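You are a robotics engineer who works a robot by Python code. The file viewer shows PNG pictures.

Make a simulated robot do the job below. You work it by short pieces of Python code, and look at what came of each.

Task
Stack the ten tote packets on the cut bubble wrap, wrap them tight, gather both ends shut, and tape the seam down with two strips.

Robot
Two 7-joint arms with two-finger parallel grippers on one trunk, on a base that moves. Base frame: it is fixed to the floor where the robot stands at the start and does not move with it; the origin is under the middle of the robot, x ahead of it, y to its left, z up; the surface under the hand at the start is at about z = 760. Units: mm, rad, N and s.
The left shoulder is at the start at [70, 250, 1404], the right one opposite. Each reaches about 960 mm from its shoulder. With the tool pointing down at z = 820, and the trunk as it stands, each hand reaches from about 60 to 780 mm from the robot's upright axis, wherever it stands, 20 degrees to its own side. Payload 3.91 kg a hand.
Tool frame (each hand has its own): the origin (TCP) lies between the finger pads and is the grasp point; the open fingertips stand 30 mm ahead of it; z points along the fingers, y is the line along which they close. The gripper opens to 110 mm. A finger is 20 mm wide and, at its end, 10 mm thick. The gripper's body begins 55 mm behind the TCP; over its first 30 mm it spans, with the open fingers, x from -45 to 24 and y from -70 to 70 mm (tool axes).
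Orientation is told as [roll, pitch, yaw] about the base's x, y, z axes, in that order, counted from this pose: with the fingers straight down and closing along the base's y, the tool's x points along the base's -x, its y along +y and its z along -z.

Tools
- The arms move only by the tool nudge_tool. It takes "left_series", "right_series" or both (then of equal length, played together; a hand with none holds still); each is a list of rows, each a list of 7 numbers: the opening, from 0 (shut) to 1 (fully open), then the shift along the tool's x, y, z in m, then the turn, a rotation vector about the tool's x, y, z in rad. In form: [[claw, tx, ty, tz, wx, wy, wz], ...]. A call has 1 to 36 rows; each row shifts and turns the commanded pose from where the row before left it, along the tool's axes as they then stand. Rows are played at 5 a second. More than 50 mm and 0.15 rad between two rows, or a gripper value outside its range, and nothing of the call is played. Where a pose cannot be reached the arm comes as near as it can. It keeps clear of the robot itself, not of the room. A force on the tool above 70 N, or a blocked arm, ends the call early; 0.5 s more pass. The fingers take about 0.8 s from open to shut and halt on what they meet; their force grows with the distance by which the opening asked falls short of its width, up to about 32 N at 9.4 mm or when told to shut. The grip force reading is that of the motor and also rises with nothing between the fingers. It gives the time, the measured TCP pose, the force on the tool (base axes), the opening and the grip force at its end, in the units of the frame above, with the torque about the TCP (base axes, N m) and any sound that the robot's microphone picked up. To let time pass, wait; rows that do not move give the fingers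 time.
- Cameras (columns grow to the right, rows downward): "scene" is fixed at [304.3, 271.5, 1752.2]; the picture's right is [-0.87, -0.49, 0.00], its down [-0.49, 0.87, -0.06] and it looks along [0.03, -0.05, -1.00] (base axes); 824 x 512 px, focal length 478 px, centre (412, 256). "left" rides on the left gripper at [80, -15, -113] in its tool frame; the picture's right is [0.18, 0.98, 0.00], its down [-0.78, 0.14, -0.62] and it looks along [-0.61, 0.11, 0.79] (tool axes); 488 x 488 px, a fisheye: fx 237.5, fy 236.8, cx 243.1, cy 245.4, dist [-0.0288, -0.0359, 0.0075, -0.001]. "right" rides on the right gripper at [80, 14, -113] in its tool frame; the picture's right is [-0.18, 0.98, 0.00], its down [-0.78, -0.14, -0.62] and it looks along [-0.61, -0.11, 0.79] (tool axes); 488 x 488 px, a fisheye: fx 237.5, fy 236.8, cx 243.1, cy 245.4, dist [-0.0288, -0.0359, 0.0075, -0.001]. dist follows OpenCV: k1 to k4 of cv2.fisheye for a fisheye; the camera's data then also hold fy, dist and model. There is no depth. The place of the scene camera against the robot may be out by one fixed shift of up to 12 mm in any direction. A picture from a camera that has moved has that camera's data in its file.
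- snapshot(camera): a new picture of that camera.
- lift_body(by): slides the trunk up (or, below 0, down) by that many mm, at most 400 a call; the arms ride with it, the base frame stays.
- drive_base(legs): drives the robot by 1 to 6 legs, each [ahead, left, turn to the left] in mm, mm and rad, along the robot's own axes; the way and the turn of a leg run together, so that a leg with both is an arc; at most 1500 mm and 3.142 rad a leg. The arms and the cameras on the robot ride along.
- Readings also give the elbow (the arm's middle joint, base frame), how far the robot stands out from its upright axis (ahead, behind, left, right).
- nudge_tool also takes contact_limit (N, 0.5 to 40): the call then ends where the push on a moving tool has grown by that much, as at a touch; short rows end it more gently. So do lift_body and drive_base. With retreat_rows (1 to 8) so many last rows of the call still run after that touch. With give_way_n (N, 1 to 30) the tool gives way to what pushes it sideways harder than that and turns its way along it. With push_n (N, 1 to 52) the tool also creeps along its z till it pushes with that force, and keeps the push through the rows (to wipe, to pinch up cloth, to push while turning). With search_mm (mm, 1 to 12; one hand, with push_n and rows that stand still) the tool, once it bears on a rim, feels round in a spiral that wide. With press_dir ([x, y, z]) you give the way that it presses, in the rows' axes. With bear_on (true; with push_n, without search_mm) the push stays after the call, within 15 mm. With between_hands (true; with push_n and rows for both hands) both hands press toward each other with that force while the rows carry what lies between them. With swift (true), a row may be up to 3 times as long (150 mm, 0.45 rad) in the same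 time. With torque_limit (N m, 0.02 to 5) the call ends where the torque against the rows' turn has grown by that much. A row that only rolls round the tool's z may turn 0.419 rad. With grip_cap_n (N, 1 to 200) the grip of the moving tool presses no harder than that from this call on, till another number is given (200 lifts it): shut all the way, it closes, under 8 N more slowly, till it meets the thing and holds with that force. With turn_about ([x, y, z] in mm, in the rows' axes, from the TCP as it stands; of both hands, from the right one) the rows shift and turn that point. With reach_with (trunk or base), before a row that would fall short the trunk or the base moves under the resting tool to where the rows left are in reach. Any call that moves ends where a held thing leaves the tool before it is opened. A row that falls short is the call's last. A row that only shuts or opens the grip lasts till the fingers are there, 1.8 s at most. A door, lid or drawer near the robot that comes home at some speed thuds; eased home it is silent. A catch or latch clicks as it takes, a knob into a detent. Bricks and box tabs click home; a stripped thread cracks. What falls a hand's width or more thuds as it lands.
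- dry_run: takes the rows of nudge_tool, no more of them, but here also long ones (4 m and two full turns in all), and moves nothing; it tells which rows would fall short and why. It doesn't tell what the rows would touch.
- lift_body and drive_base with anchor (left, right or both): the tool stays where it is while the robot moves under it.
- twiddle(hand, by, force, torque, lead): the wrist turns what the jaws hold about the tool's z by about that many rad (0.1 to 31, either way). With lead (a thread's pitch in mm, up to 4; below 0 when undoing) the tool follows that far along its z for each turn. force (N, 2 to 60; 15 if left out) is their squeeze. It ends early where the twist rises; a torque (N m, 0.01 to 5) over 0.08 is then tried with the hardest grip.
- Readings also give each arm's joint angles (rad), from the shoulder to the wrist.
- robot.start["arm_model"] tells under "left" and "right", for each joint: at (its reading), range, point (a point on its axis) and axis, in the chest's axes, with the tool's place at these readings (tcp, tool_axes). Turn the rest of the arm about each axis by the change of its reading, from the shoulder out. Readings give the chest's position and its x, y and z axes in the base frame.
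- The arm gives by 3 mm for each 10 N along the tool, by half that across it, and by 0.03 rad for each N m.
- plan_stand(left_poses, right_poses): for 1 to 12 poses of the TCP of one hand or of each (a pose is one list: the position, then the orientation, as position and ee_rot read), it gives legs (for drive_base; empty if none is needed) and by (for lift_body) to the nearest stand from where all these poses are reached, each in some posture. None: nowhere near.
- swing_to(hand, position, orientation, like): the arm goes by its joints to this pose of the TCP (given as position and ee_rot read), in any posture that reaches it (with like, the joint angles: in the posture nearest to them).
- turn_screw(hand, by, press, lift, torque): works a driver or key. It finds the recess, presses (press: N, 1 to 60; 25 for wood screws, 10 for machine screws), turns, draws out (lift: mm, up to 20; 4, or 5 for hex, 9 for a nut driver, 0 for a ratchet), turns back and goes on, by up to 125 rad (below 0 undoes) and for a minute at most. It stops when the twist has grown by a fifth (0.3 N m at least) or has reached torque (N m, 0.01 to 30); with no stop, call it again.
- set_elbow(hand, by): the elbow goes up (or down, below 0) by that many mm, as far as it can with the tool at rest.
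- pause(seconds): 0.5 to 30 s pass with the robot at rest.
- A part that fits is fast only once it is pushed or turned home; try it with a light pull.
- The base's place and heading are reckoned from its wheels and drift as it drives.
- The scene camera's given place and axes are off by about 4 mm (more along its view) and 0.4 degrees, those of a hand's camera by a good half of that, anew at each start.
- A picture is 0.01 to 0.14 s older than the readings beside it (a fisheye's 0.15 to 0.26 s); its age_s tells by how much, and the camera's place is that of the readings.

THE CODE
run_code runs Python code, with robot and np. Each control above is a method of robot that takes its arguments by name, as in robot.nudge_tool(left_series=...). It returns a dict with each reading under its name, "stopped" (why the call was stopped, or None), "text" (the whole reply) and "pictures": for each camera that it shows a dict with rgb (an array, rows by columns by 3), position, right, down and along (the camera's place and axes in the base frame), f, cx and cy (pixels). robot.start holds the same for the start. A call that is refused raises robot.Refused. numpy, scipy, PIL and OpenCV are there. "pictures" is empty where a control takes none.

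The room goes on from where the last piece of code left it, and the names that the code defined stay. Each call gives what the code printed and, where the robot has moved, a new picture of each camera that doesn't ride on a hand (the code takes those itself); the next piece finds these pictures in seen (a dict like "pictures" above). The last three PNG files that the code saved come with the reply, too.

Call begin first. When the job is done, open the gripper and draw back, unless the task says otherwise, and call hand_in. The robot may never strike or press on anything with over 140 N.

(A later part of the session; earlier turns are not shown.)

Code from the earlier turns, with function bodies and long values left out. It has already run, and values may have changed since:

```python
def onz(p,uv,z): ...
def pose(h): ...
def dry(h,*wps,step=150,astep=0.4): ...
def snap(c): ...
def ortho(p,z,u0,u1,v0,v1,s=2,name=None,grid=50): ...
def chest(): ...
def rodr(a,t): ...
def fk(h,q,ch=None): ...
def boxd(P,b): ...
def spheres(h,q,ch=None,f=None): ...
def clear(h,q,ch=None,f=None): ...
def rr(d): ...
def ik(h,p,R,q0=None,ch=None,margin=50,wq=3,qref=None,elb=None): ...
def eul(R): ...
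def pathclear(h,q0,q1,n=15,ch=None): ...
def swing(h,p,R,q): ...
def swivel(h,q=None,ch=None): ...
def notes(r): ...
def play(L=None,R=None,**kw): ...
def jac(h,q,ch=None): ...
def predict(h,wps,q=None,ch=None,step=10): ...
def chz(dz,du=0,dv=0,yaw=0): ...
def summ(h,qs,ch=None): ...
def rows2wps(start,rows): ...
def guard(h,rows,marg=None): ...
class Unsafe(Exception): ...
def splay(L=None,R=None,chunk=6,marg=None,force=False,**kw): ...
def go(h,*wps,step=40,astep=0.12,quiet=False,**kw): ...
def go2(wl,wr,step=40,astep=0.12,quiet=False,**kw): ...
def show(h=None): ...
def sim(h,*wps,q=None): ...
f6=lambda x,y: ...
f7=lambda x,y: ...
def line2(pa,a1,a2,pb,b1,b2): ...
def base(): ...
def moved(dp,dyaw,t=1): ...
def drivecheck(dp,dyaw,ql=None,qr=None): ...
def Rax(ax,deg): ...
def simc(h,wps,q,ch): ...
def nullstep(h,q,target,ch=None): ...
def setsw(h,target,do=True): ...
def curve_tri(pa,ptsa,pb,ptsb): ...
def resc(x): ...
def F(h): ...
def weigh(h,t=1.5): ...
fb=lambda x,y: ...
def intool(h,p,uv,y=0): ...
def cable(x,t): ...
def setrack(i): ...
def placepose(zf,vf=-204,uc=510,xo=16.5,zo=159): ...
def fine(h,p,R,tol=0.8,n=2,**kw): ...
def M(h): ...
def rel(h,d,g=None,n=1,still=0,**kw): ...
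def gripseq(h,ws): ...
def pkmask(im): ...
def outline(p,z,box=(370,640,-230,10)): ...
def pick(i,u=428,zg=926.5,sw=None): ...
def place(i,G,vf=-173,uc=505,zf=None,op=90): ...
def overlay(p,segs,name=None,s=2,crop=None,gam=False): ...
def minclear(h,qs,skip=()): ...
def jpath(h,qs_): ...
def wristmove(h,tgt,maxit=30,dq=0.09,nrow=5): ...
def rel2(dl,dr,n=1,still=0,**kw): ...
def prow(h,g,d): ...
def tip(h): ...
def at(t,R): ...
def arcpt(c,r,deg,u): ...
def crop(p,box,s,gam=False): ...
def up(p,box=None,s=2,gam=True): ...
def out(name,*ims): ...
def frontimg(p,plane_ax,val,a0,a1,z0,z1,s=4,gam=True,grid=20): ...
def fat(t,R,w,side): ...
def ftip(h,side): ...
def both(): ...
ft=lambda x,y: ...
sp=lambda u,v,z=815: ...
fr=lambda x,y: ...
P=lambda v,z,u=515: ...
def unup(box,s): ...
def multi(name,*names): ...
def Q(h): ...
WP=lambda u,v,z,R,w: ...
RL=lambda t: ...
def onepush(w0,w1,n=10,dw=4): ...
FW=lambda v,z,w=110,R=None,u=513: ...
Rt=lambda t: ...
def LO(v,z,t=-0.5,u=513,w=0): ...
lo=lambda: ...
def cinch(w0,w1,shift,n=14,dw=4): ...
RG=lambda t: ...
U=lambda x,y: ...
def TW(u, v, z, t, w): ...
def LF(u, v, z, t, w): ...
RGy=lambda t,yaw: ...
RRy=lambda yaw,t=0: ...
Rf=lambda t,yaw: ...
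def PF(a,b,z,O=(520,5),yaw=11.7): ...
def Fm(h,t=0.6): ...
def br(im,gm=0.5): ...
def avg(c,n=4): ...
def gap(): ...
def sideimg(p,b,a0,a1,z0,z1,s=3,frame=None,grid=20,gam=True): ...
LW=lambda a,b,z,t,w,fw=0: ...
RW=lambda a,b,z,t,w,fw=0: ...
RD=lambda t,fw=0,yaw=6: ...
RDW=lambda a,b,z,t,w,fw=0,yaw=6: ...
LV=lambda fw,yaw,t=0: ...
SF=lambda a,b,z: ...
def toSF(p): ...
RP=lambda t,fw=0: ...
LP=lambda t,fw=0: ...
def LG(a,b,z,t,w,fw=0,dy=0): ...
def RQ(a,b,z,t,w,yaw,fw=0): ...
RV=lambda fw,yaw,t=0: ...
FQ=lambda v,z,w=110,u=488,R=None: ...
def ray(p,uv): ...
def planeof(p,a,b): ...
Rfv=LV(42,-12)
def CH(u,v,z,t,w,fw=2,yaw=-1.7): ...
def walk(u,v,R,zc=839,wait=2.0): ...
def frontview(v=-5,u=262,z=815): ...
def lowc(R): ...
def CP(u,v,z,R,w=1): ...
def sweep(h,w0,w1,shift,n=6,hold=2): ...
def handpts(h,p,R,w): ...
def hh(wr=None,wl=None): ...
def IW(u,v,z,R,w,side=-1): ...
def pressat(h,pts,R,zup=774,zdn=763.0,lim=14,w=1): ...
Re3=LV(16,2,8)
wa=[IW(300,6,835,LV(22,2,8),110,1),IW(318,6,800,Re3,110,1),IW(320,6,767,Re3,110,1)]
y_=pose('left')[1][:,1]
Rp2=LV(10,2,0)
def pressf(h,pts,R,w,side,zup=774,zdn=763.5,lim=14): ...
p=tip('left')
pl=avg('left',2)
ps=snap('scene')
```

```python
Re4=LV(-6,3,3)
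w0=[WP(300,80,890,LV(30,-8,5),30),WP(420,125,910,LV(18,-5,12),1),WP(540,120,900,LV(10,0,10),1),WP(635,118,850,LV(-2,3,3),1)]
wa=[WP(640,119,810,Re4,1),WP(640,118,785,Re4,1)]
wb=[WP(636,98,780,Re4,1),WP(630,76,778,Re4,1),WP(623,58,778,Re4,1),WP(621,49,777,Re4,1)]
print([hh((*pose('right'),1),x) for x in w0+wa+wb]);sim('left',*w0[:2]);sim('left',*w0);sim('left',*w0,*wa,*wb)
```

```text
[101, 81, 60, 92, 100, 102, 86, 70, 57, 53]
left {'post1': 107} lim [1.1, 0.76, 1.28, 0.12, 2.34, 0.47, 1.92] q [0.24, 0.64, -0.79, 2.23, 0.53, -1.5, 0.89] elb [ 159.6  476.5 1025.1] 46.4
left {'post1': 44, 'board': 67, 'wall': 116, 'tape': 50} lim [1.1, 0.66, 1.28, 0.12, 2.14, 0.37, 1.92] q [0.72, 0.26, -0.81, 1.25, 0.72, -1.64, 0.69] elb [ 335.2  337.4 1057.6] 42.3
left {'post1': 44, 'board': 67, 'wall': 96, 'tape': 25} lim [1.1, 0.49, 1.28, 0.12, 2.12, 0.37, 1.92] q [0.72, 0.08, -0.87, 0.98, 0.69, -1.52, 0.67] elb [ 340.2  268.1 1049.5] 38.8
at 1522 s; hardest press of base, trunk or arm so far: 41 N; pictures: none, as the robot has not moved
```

```python
go('left',w0[0],quiet=True);go('left',w0[1]);setsw('left',25)
go('left',w0[2]);go('left',w0[3]);go('left',*wa,step=20)
pl=snap('left');out('a.png',br(up(pl),0.7))
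go('left',*wb,step=8)
pl=snap('left');ps=snap('scene');out('b.png',br(up(pl),0.7));out('c.png',ortho(ps,800,280,700,-160,140,2))
```

```text
left p [411.4 132.2 936.6] z [0.28, -0.23, -0.93] y [0.15, 0.97, -0.2] F [-1.1 -0.8 -1.3] w 0.4 gf 22.0 elb [ 164.   475.8 1021.5] sw 45.9 q [0.24, 0.64, -0.8, 2.24, 0.52, -1.51, 0.9] {}
left swivel 26.9 dz -56.2
left p [534.2 126.3 930. ] z [0.17, -0.17, -0.97] y [0.02, 0.98, -0.17] F [ 0.3 -0.3 -0.1] w 0.4 gf 22.6 elb [211.1 347.4 978.4] sw 25.0 q [0.33, 0.27, -0.5, 1.86, 0.47, -1.76, 0.61] {}
left p [636.  120.6 879.5] z [-0.03, -0.05, -1.0] y [-0.05, 1.0, -0.05] F [0.1 0.5 0.3] w 0.4 gf 22.0 elb [ 308.7  292.5 1021.8] sw 25.2 q [0.6, 0.13, -0.54, 1.28, 0.46, -1.76, 0.54] {'tape': 52}
Traceback (most recent call last):
  File "code339", line 2, in <module>
    go('left',w0[2]);go('left',w0[3]);go('left',*wa,step=20)
                                      ~~^^^^^^^^^^^^^^^^^^^^
  File "code17", line 39, in go
    r=splay(L=rows,**kw) if h=='left' else splay(R=rows,**kw)
      ~~~~~^^^^^^^^^^^^^
  File "code17", line 32, in splay
    if bad: raise Unsafe(f'{h} at row {i}/{n}: {bad}')
            ^^^^^^^^^^^^^^^^^^^^^^^^^^^^^^^^^^^^^^^^^^
Unsafe: left at row 0/5: {'tape': 21}
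at 1528 s; hardest press of base, trunk or arm so far: 41 N; pictures: scene
```

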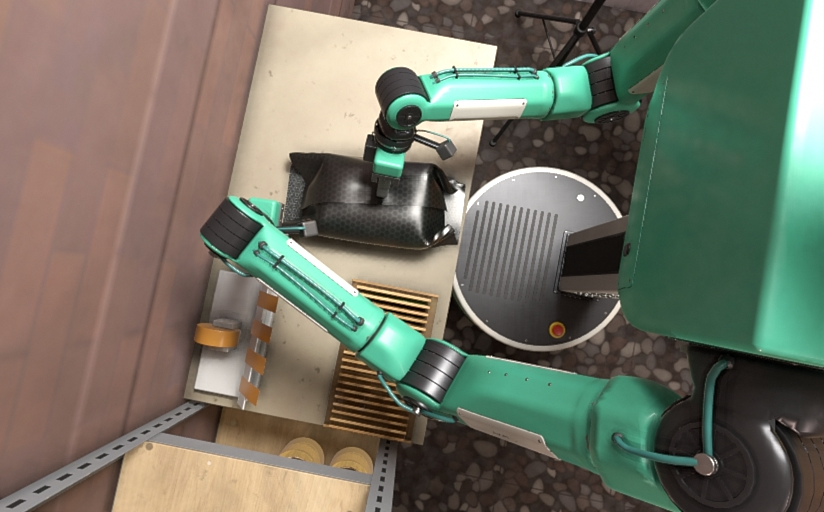

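```python
Re4=LV(-6,3,0)
wa=[WP(640,118,810,Re4,1),WP(640,118,787,Re4,1)]
wb=[WP(636,98,780,Re4,1),WP(630,76,778,Re4,1),WP(623,58,778,Re4,1),WP(621,49,777,Re4,1)]
go('left',*wa,step=20,marg=20)
pl=snap('left');out('a.png',br(up(pl),0.7))
go('left',*wb,step=8,marg=20)
pl=snap('left');ps=snap('scene');out('b.png',br(up(pl),0.7));out('c.png',ortho(ps,800,280,700,-160,140,2))
```

```text
left p [643.5 117.8 815.9] z [-0.1, -0.01, -1.0] y [-0.06, 1.0, -0.0] F [ 0.   0.1 -0.1] w 0.4 gf 21.3 elb [ 319.8  268.  1027.1] sw 25.4 q [0.64, 0.08, -0.57, 1.03, 0.43, -1.65, 0.5] {'tape': 30}
left p [624.7  49.2 806.6] z [-0.11, 0.0, -0.99] y [-0.05, 1.0, 0.01] F [-0.4 -1.   0.8] w 0.4 gf 21.6 elb [ 318.5  223.2 1029. ] sw 21.8 q [0.63, -0.03, -0.62, 0.99, 0.38, -1.63, 0.58] {}
at 1533 s; hardest press of base, trunk or arm so far: 41 N; pictures: scene, a.png, b.png, c.png
```

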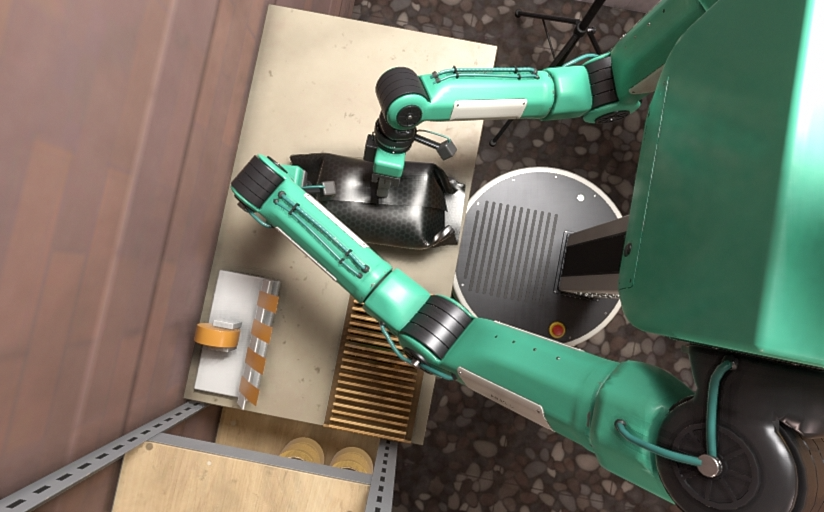

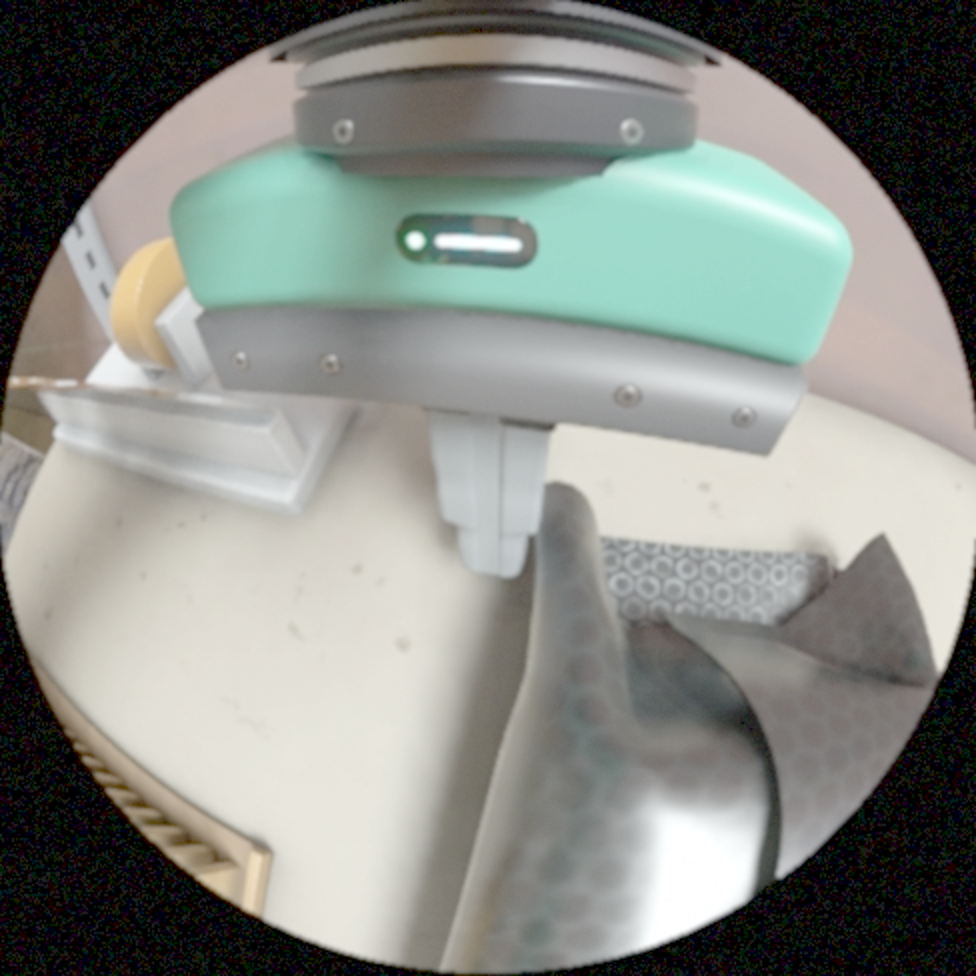

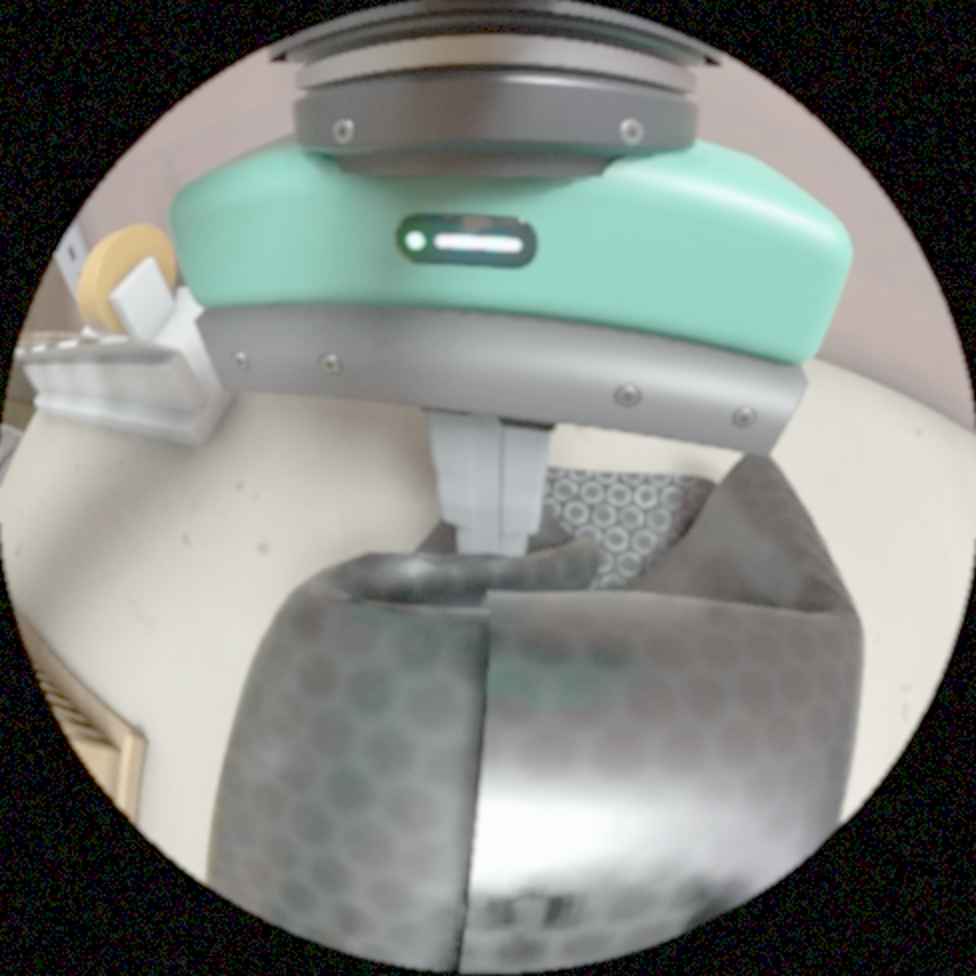

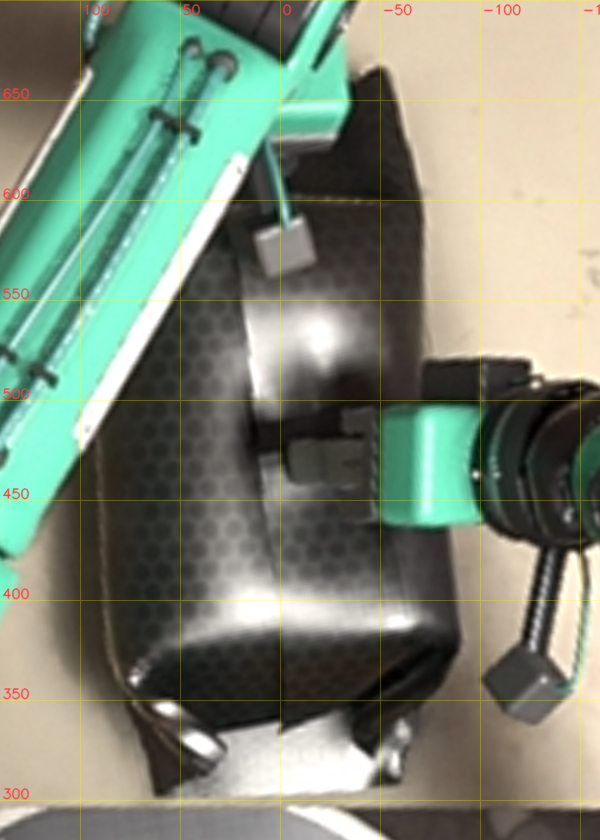

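```python
print(onz(pl,U(412,555),768),onz(pl,U(440,520),768),onz(pl,U(560,470),763),onz(pl,U(690,476),763))
Rp3=LV(-4,3,0)
pressat('left',[(621,51),(634,56),(620,65),(609,71)],Rp3)
p=tip('left')
go('left',WP(p[0]+10,p[1]+4,790,Rp3,1),WP(650,70,830,Rp3,1),WP(675,20,870,LV(0,3,0),110),step=20,quiet=True)
pl=avg('left',2);out('a.png',br(up(pl),0.7));out('b.png',br(ortho(pl,768,560,700,-100,130,4,grid=20),0.7))
```

```text
[618.   77.5 768. ] [634.6  71.3 768. ] [670.6  30.1 763. ] [680.5 -27.6 763. ]
[621.9  51.1 766.3] [-0.4  1.6  6.7]
[635.6  57.2 766.1] [-2.4  0.3  8.2]
[620.1  63.7 766.1] [-0.5  0.3  7.4]
[609.   71.3 767. ] [-0.5  1.1  6. ]
at 1545 s; hardest press of base, trunk or arm so far: 41 N; pictures: scene, a.png, b.png
```

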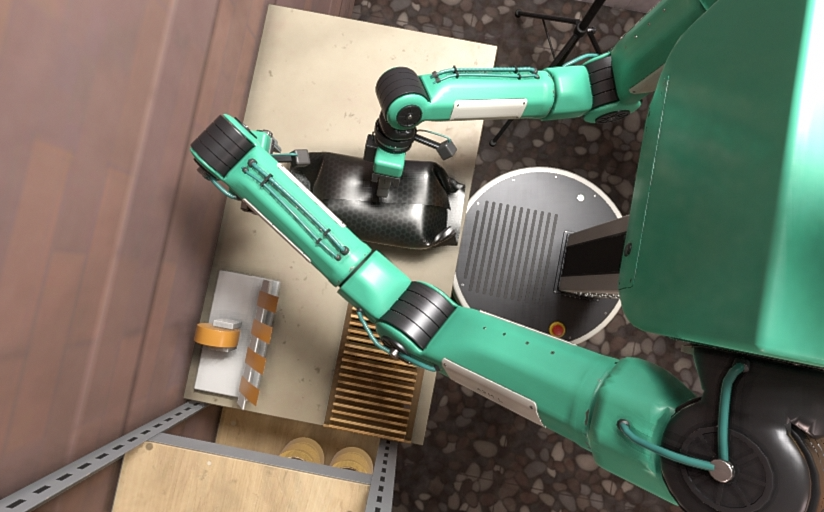

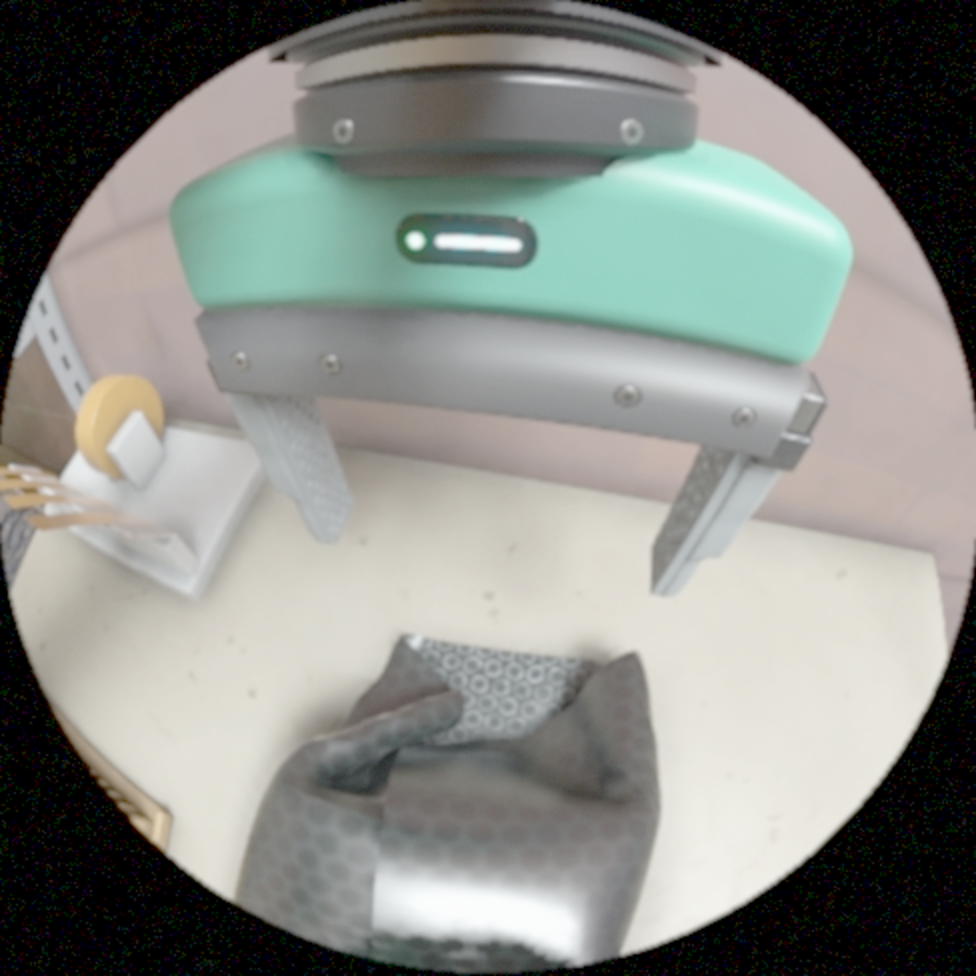

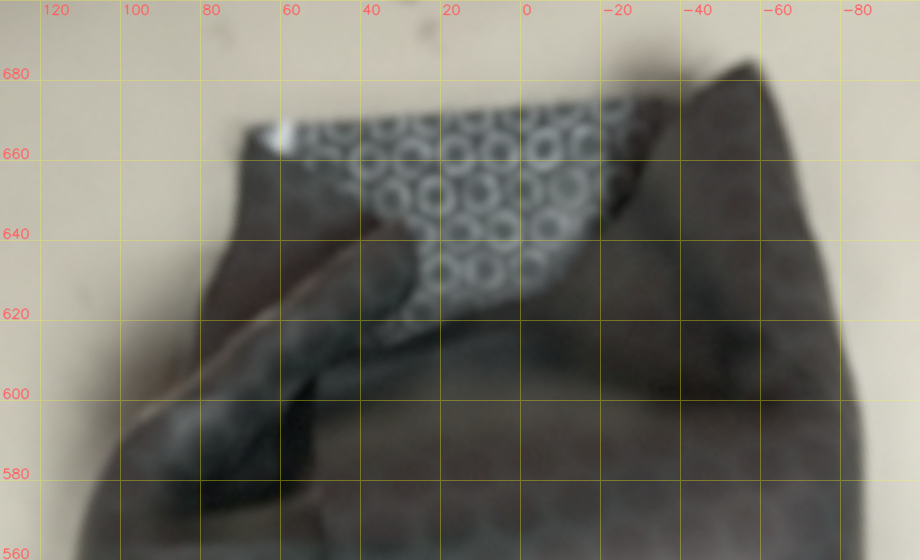

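```python
Re5=LV(-6,3,0)
wa=[WP(665,-60,850,LV(-2,3,0),1),WP(650,-80,820,Re5,1),WP(648,-79,787,Re5,1)]
wb=[WP(643,-56,780,Re5,1),WP(636,-34,778,Re5,1),WP(629,-16,778,Re5,1),WP(627,-7,777,Re5,1)]
print([hh((*pose('right'),1),x) for x in wa+wb]);sim('left',*wa,*wb);r=dry('left',*wa,*wb)
if 'every row' in r['text']:
    for x in wa: go('left',x,step=25,quiet=True)
    pl=snap('left');out('a.png',br(up(pl),0.7))
    go('left',*wb,step=8)
    pl=snap('left');ps=snap('scene');out('b.png',br(up(pl),0.7));out('c.png',br(ortho(pl,768,560,700,-100,130,4,grid=20),0.7))
```

```text
[65, 57, 53, 46, 40, 34, 33]
left {'wall': 85} lim [1.85, 0.07, 1.92, 0.38, 2.49, 0.32, 2.34] q [0.7, -0.14, -0.64, 0.83, 0.37, -1.57, 0.61] elb [ 335.3  182.9 1048.5] 20.1
every row is in reach
left p [630.9  -7.6 807.1] z [-0.1, -0.0, -0.99] y [-0.05, 1.0, 0.0] F [-0.7  0.9  1.4] w 0.0 gf 24.8 elb [ 336.2  188.5 1052. ] sw 22.1 q [0.7, -0.12, -0.67, 0.84, 0.39, -1.57, 0.63] {}
at 1551 s; hardest press of base, trunk or arm so far: 41 N; pictures: scene, a.png, b.png, c.png
```

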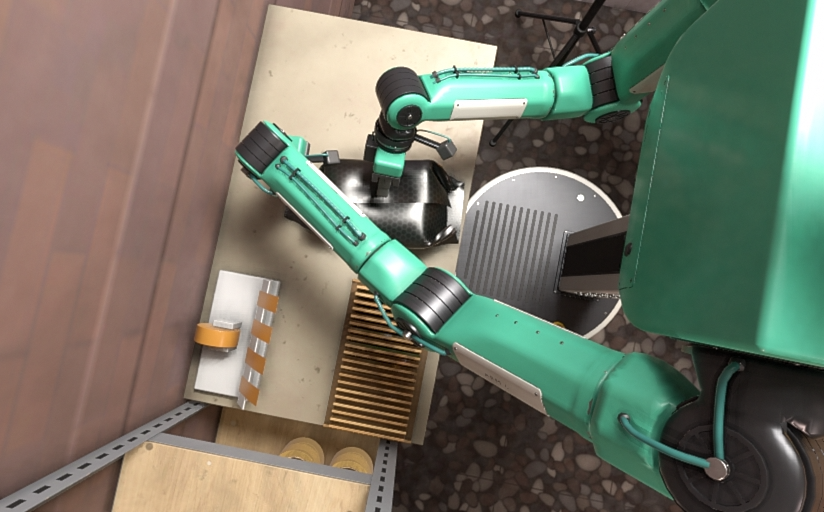

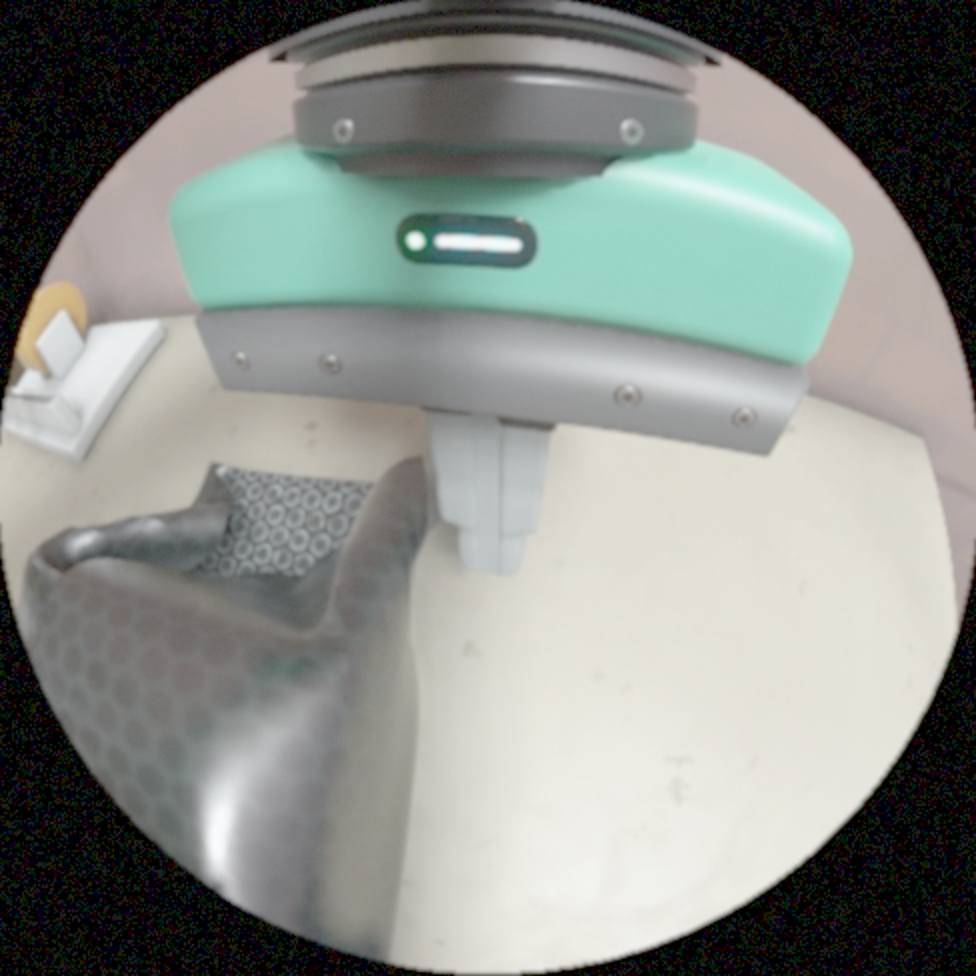

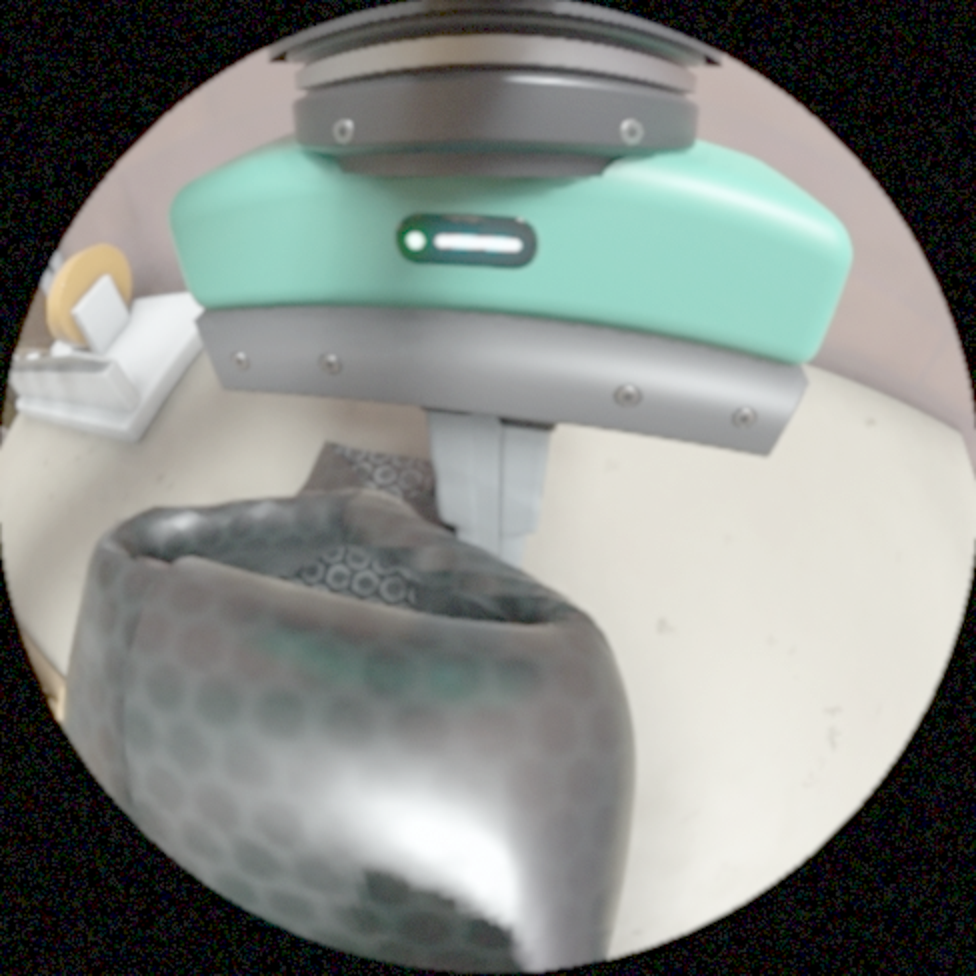

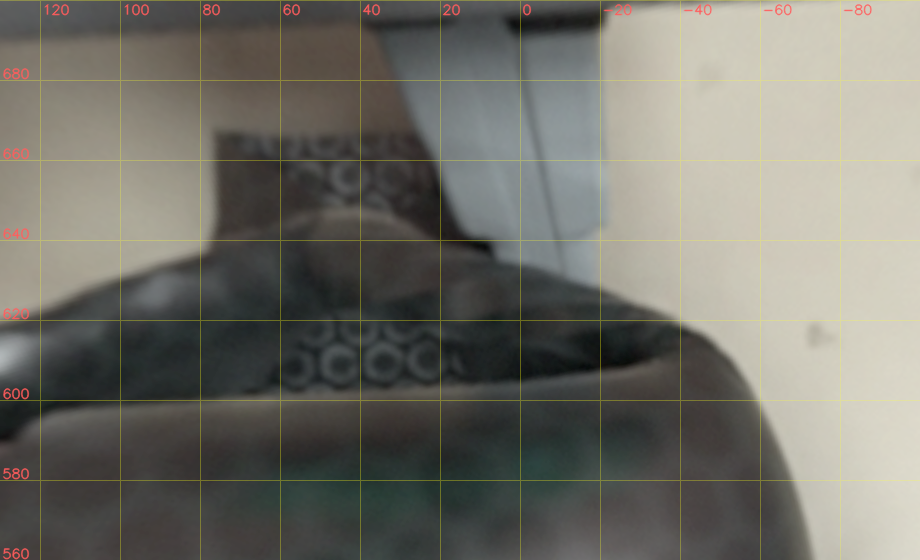

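```python
pressat('left',[(627,-6),(641,-6),(624,-15),(612,-23)],Rp3)
p=tip('left')
go('left',WP(p[0]+12,p[1]-4,790,Rp3,1),WP(652,-25,830,Rp3,1),WP(675,25,870,LV(0,3,0),110),step=20,quiet=True)
pl=avg('left',2);out('a.png',br(up(pl),0.7));out('b.png',br(ortho(pl,768,560,700,-100,130,4,grid=20),0.7))
```

```text
[627.3  -4.9 768. ] [-1.4  0.3 10.1]
[641.8  -6.7 767.8] [-3.1  0.3 11.6]
[624.3 -15.8 767.7] [-1.6  1.6 13. ]
[613.1 -23.2 768.1] [ 2.2  1.5 13.1]
at 1562 s; hardest press of base, trunk or arm so far: 41 N; pictures: scene, a.png, b.png
```

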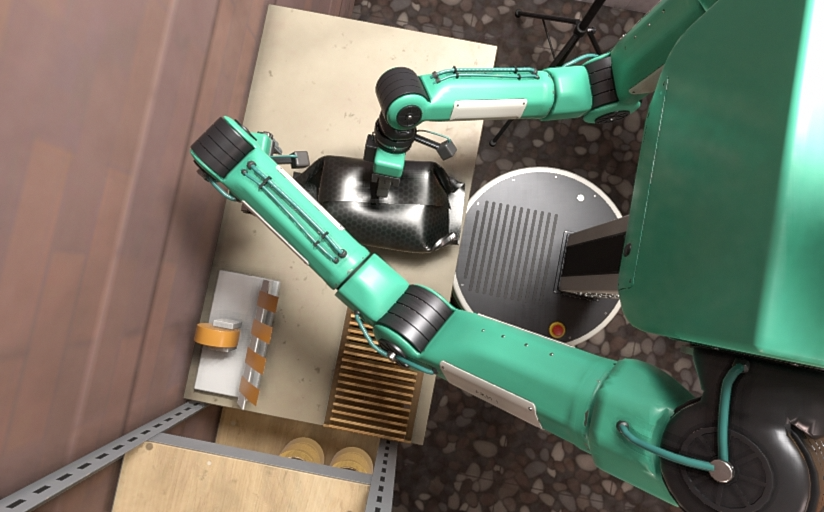

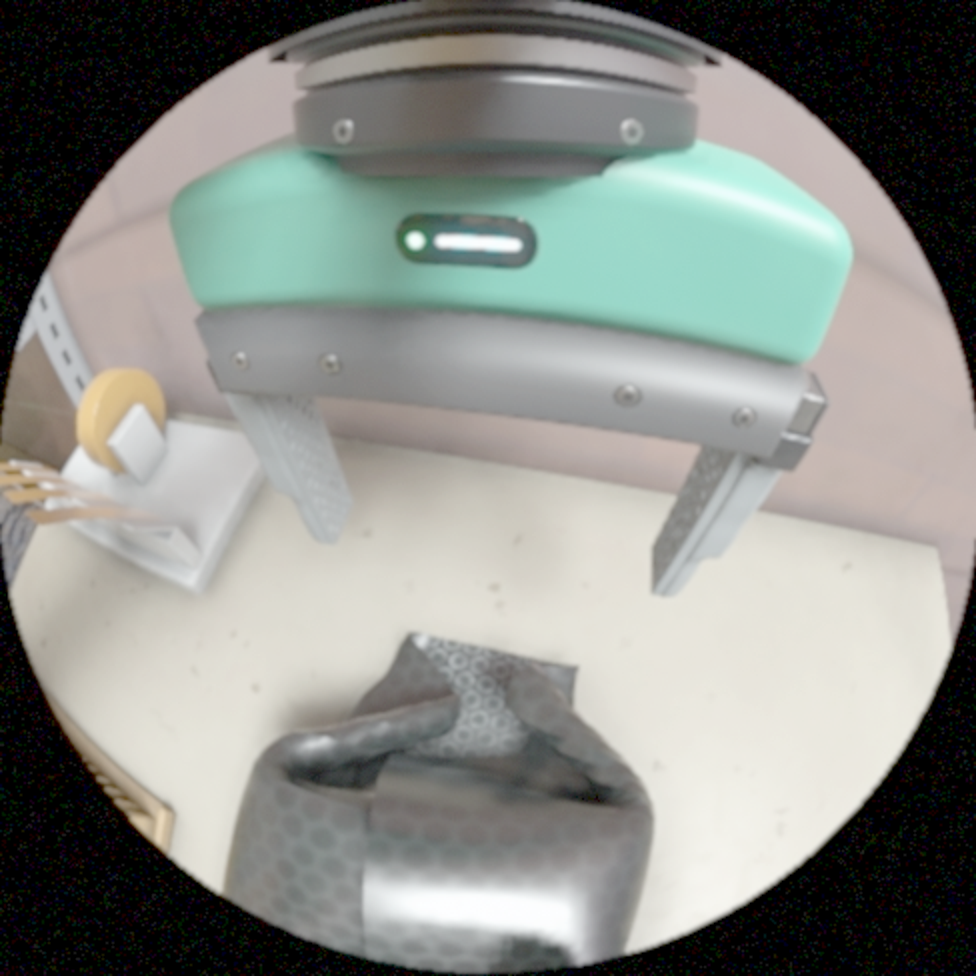

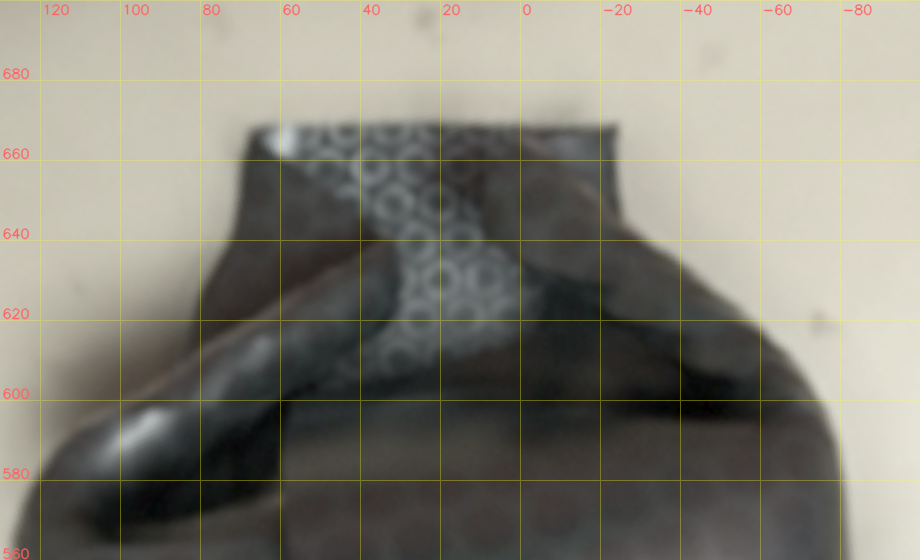

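```python
Rs=LV(-4,1,0)
go('left',WP(650,23,810,Rs,110),WP(643,23,775,Rs,110),step=20,quiet=True)
go('left',WP(642,23,763,Rs,110),step=3,quiet=True,contact_limit=4);print(tip('left'),F('left'))
sweep('left',110,50,(0,0,0),n=4,hold=0)
pl=snap('left');out('a.png',br(up(pl),0.7))
gripseq('left',[0,0]);show('left')
pl=snap('left');out('b.png',br(up(pl),0.7))
```

```text
[642.5  23.2 763.6] [ 0.  -0.2  0.3]
left p [645.1  23.3 793.3] z [-0.07, -0.0, -1.0] y [-0.02, 1.0, -0.0] F [-0.4 -0.2 -0.3] w 9.4 gf 32.4 elb [ 336.5  204.  1045.5] sw 23.5 q [0.7, -0.08, -0.66, 0.83, 0.39, -1.51, 0.55] {}
at 1573 s; hardest press of base, trunk or arm so far: 41 N; pictures: scene, a.png, b.png
```

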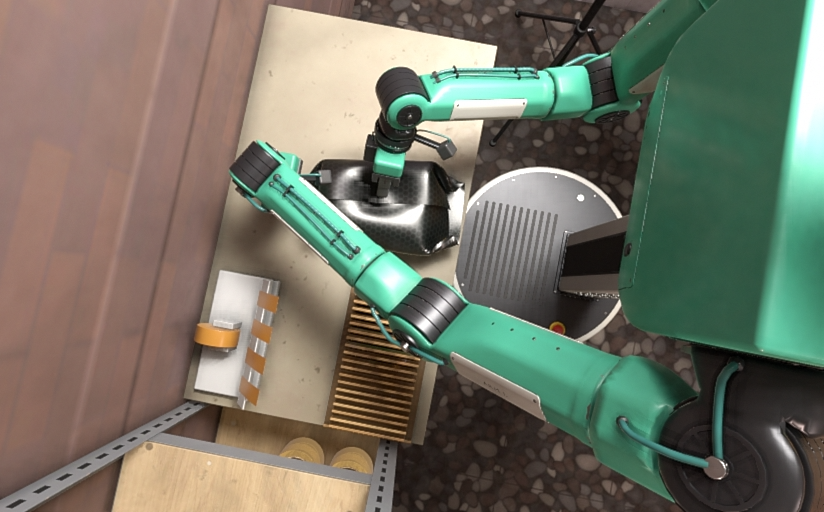

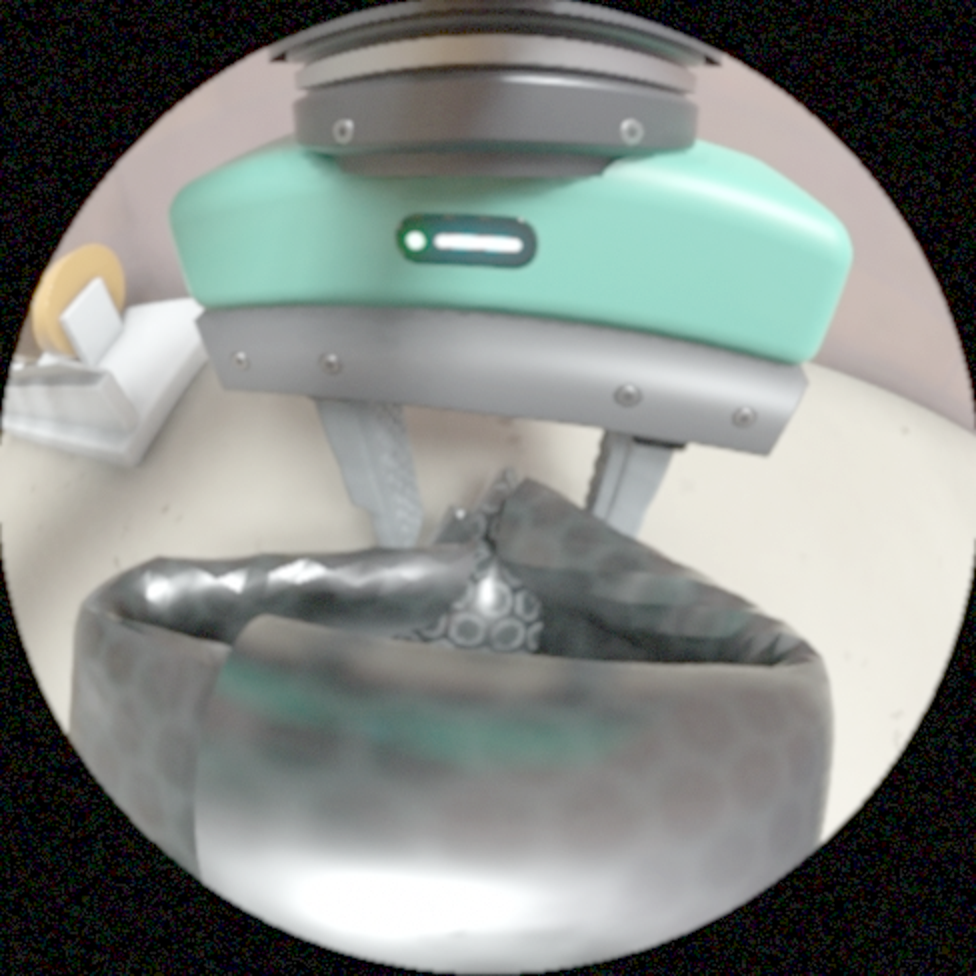

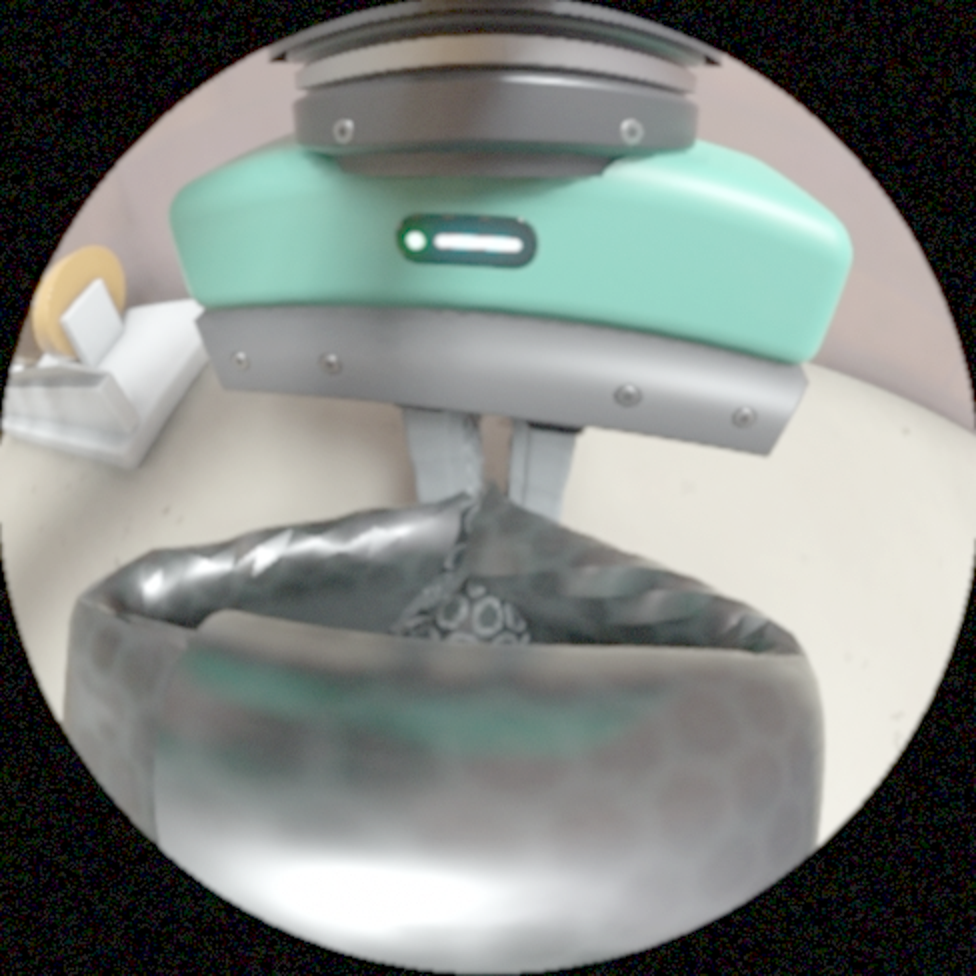

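```python
gripseq('left',[60])
go('left',WP(655,23,790,Rs,70),WP(665,24,830,Rs,90),WP(678,25,870,LV(0,3,0),110),step=20,quiet=True)
pl=avg('left',2);out('a.png',br(up(pl),0.7));out('b.png',br(ortho(pl,768,560,700,-100,130,4,grid=20),0.7))
go('left',WP(600,110,900,LV(8,0,8),110),WP(480,130,905,LV(15,-3,12),110),quiet=True);show('left')
ps=snap('scene');out('c.png',ortho(ps,800,280,700,-160,140,2))
```

```text
left p [471.2 137.2 933.6] z [0.25, -0.22, -0.94] y [0.1, 0.97, -0.2] F [ 0.1  0.9 -1.1] w 110.1 gf 0.1 elb [150.5 393.8 973. ] sw 28.8 q [0.18, 0.38, -0.51, 2.08, 0.48, -1.66, 0.61] {}
at 1579 s; hardest press of base, trunk or arm so far: 41 N; pictures: scene, a.png, b.png, c.png
```

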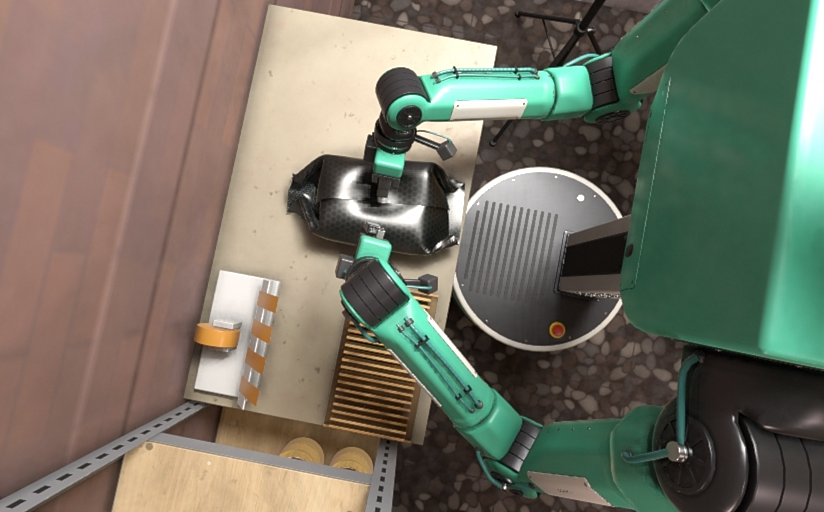

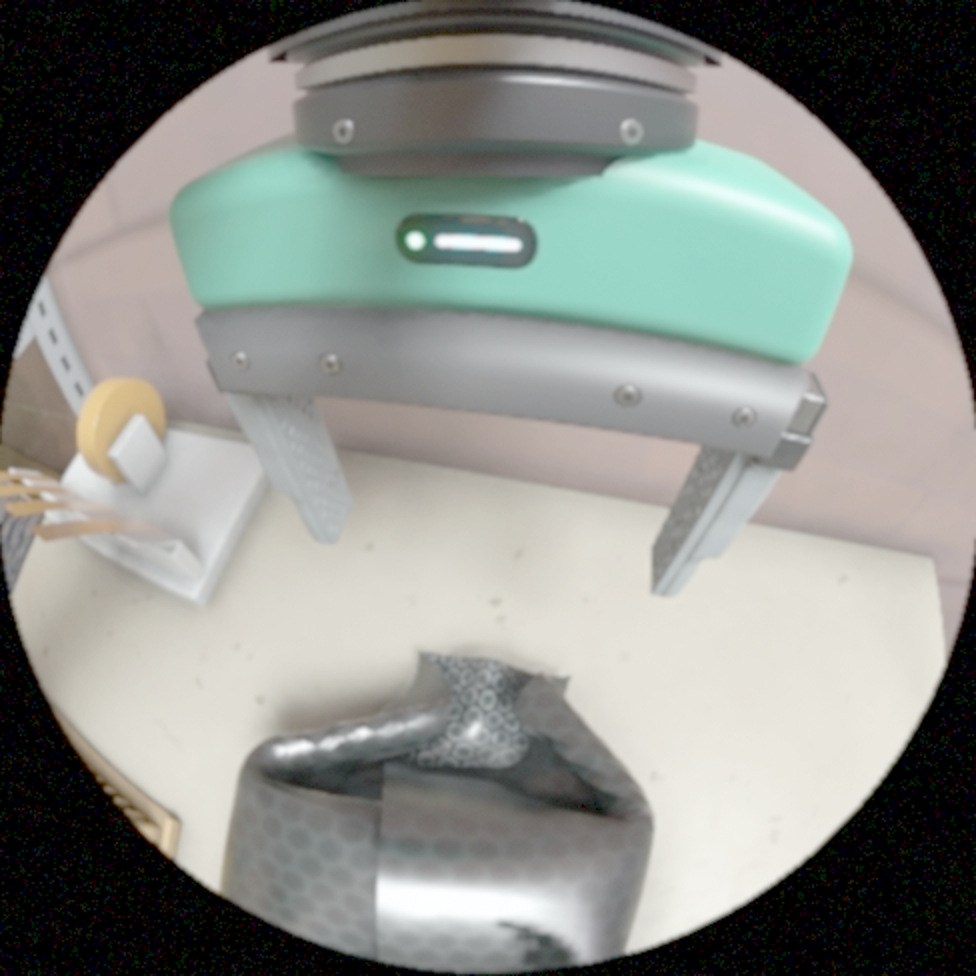

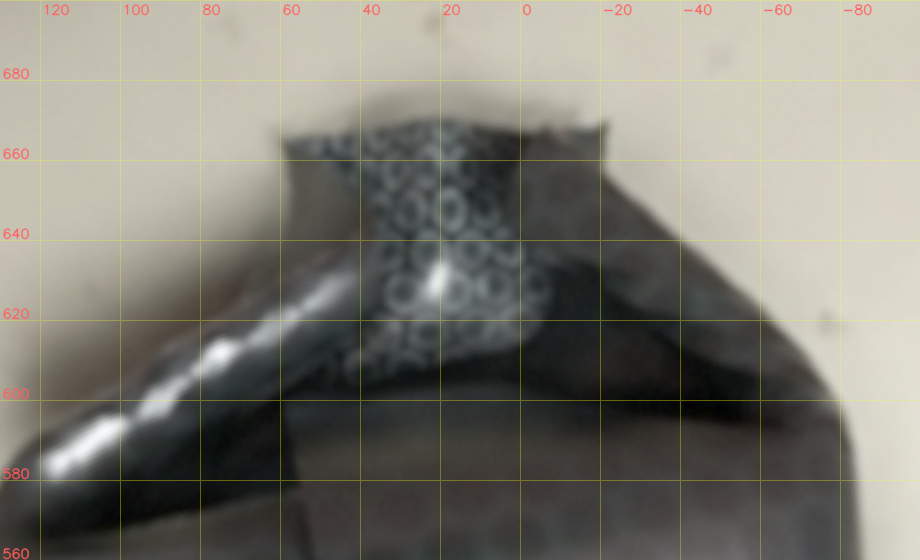

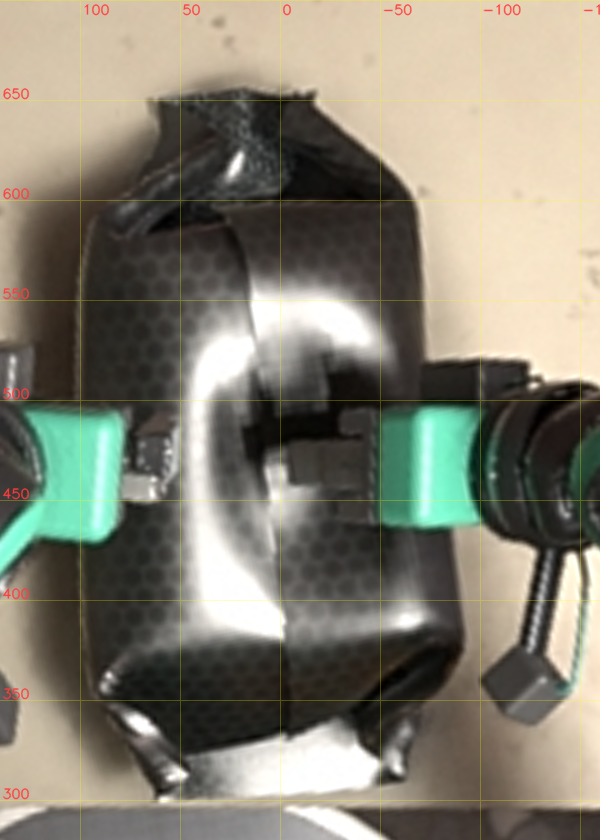

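```python
setsw('left',38)
for x in [WP(400,125,905,LV(20,-5,10),110),WP(305,70,895,LV(33,-8,5),110),WP(262,10,850,Rfv,110)]: go('left',x,quiet=True)
pl0=avg('left',2)
go('left',WP(255,0,800,LV(48,-12),110))
pl=avg('left',2)
out('a.png',br(up(pl0),0.7));out('b.png',br(ortho(pl0,766,280,400,-110,130,4,grid=20),0.7));out('c.png',br(frontimg(pl,0,400,-130,130,745,885,4),0.65))
```

```text
left swivel 38.9 dz 23.2
left p [235.    3.2 817.9] z [0.73, -0.15, -0.67] y [0.21, 0.98, -0.0] F [-0.1 -0.1 -0.4] w 110.1 gf 0.0 elb [ -5.8 386.1 970.6] sw -11.0 q [-0.22, 0.4, -1.26, 2.0, -0.88, -1.2, 1.25] {}
at 1585 s; hardest press of base, trunk or arm so far: 41 N; pictures: scene, a.png, b.png, c.png
```

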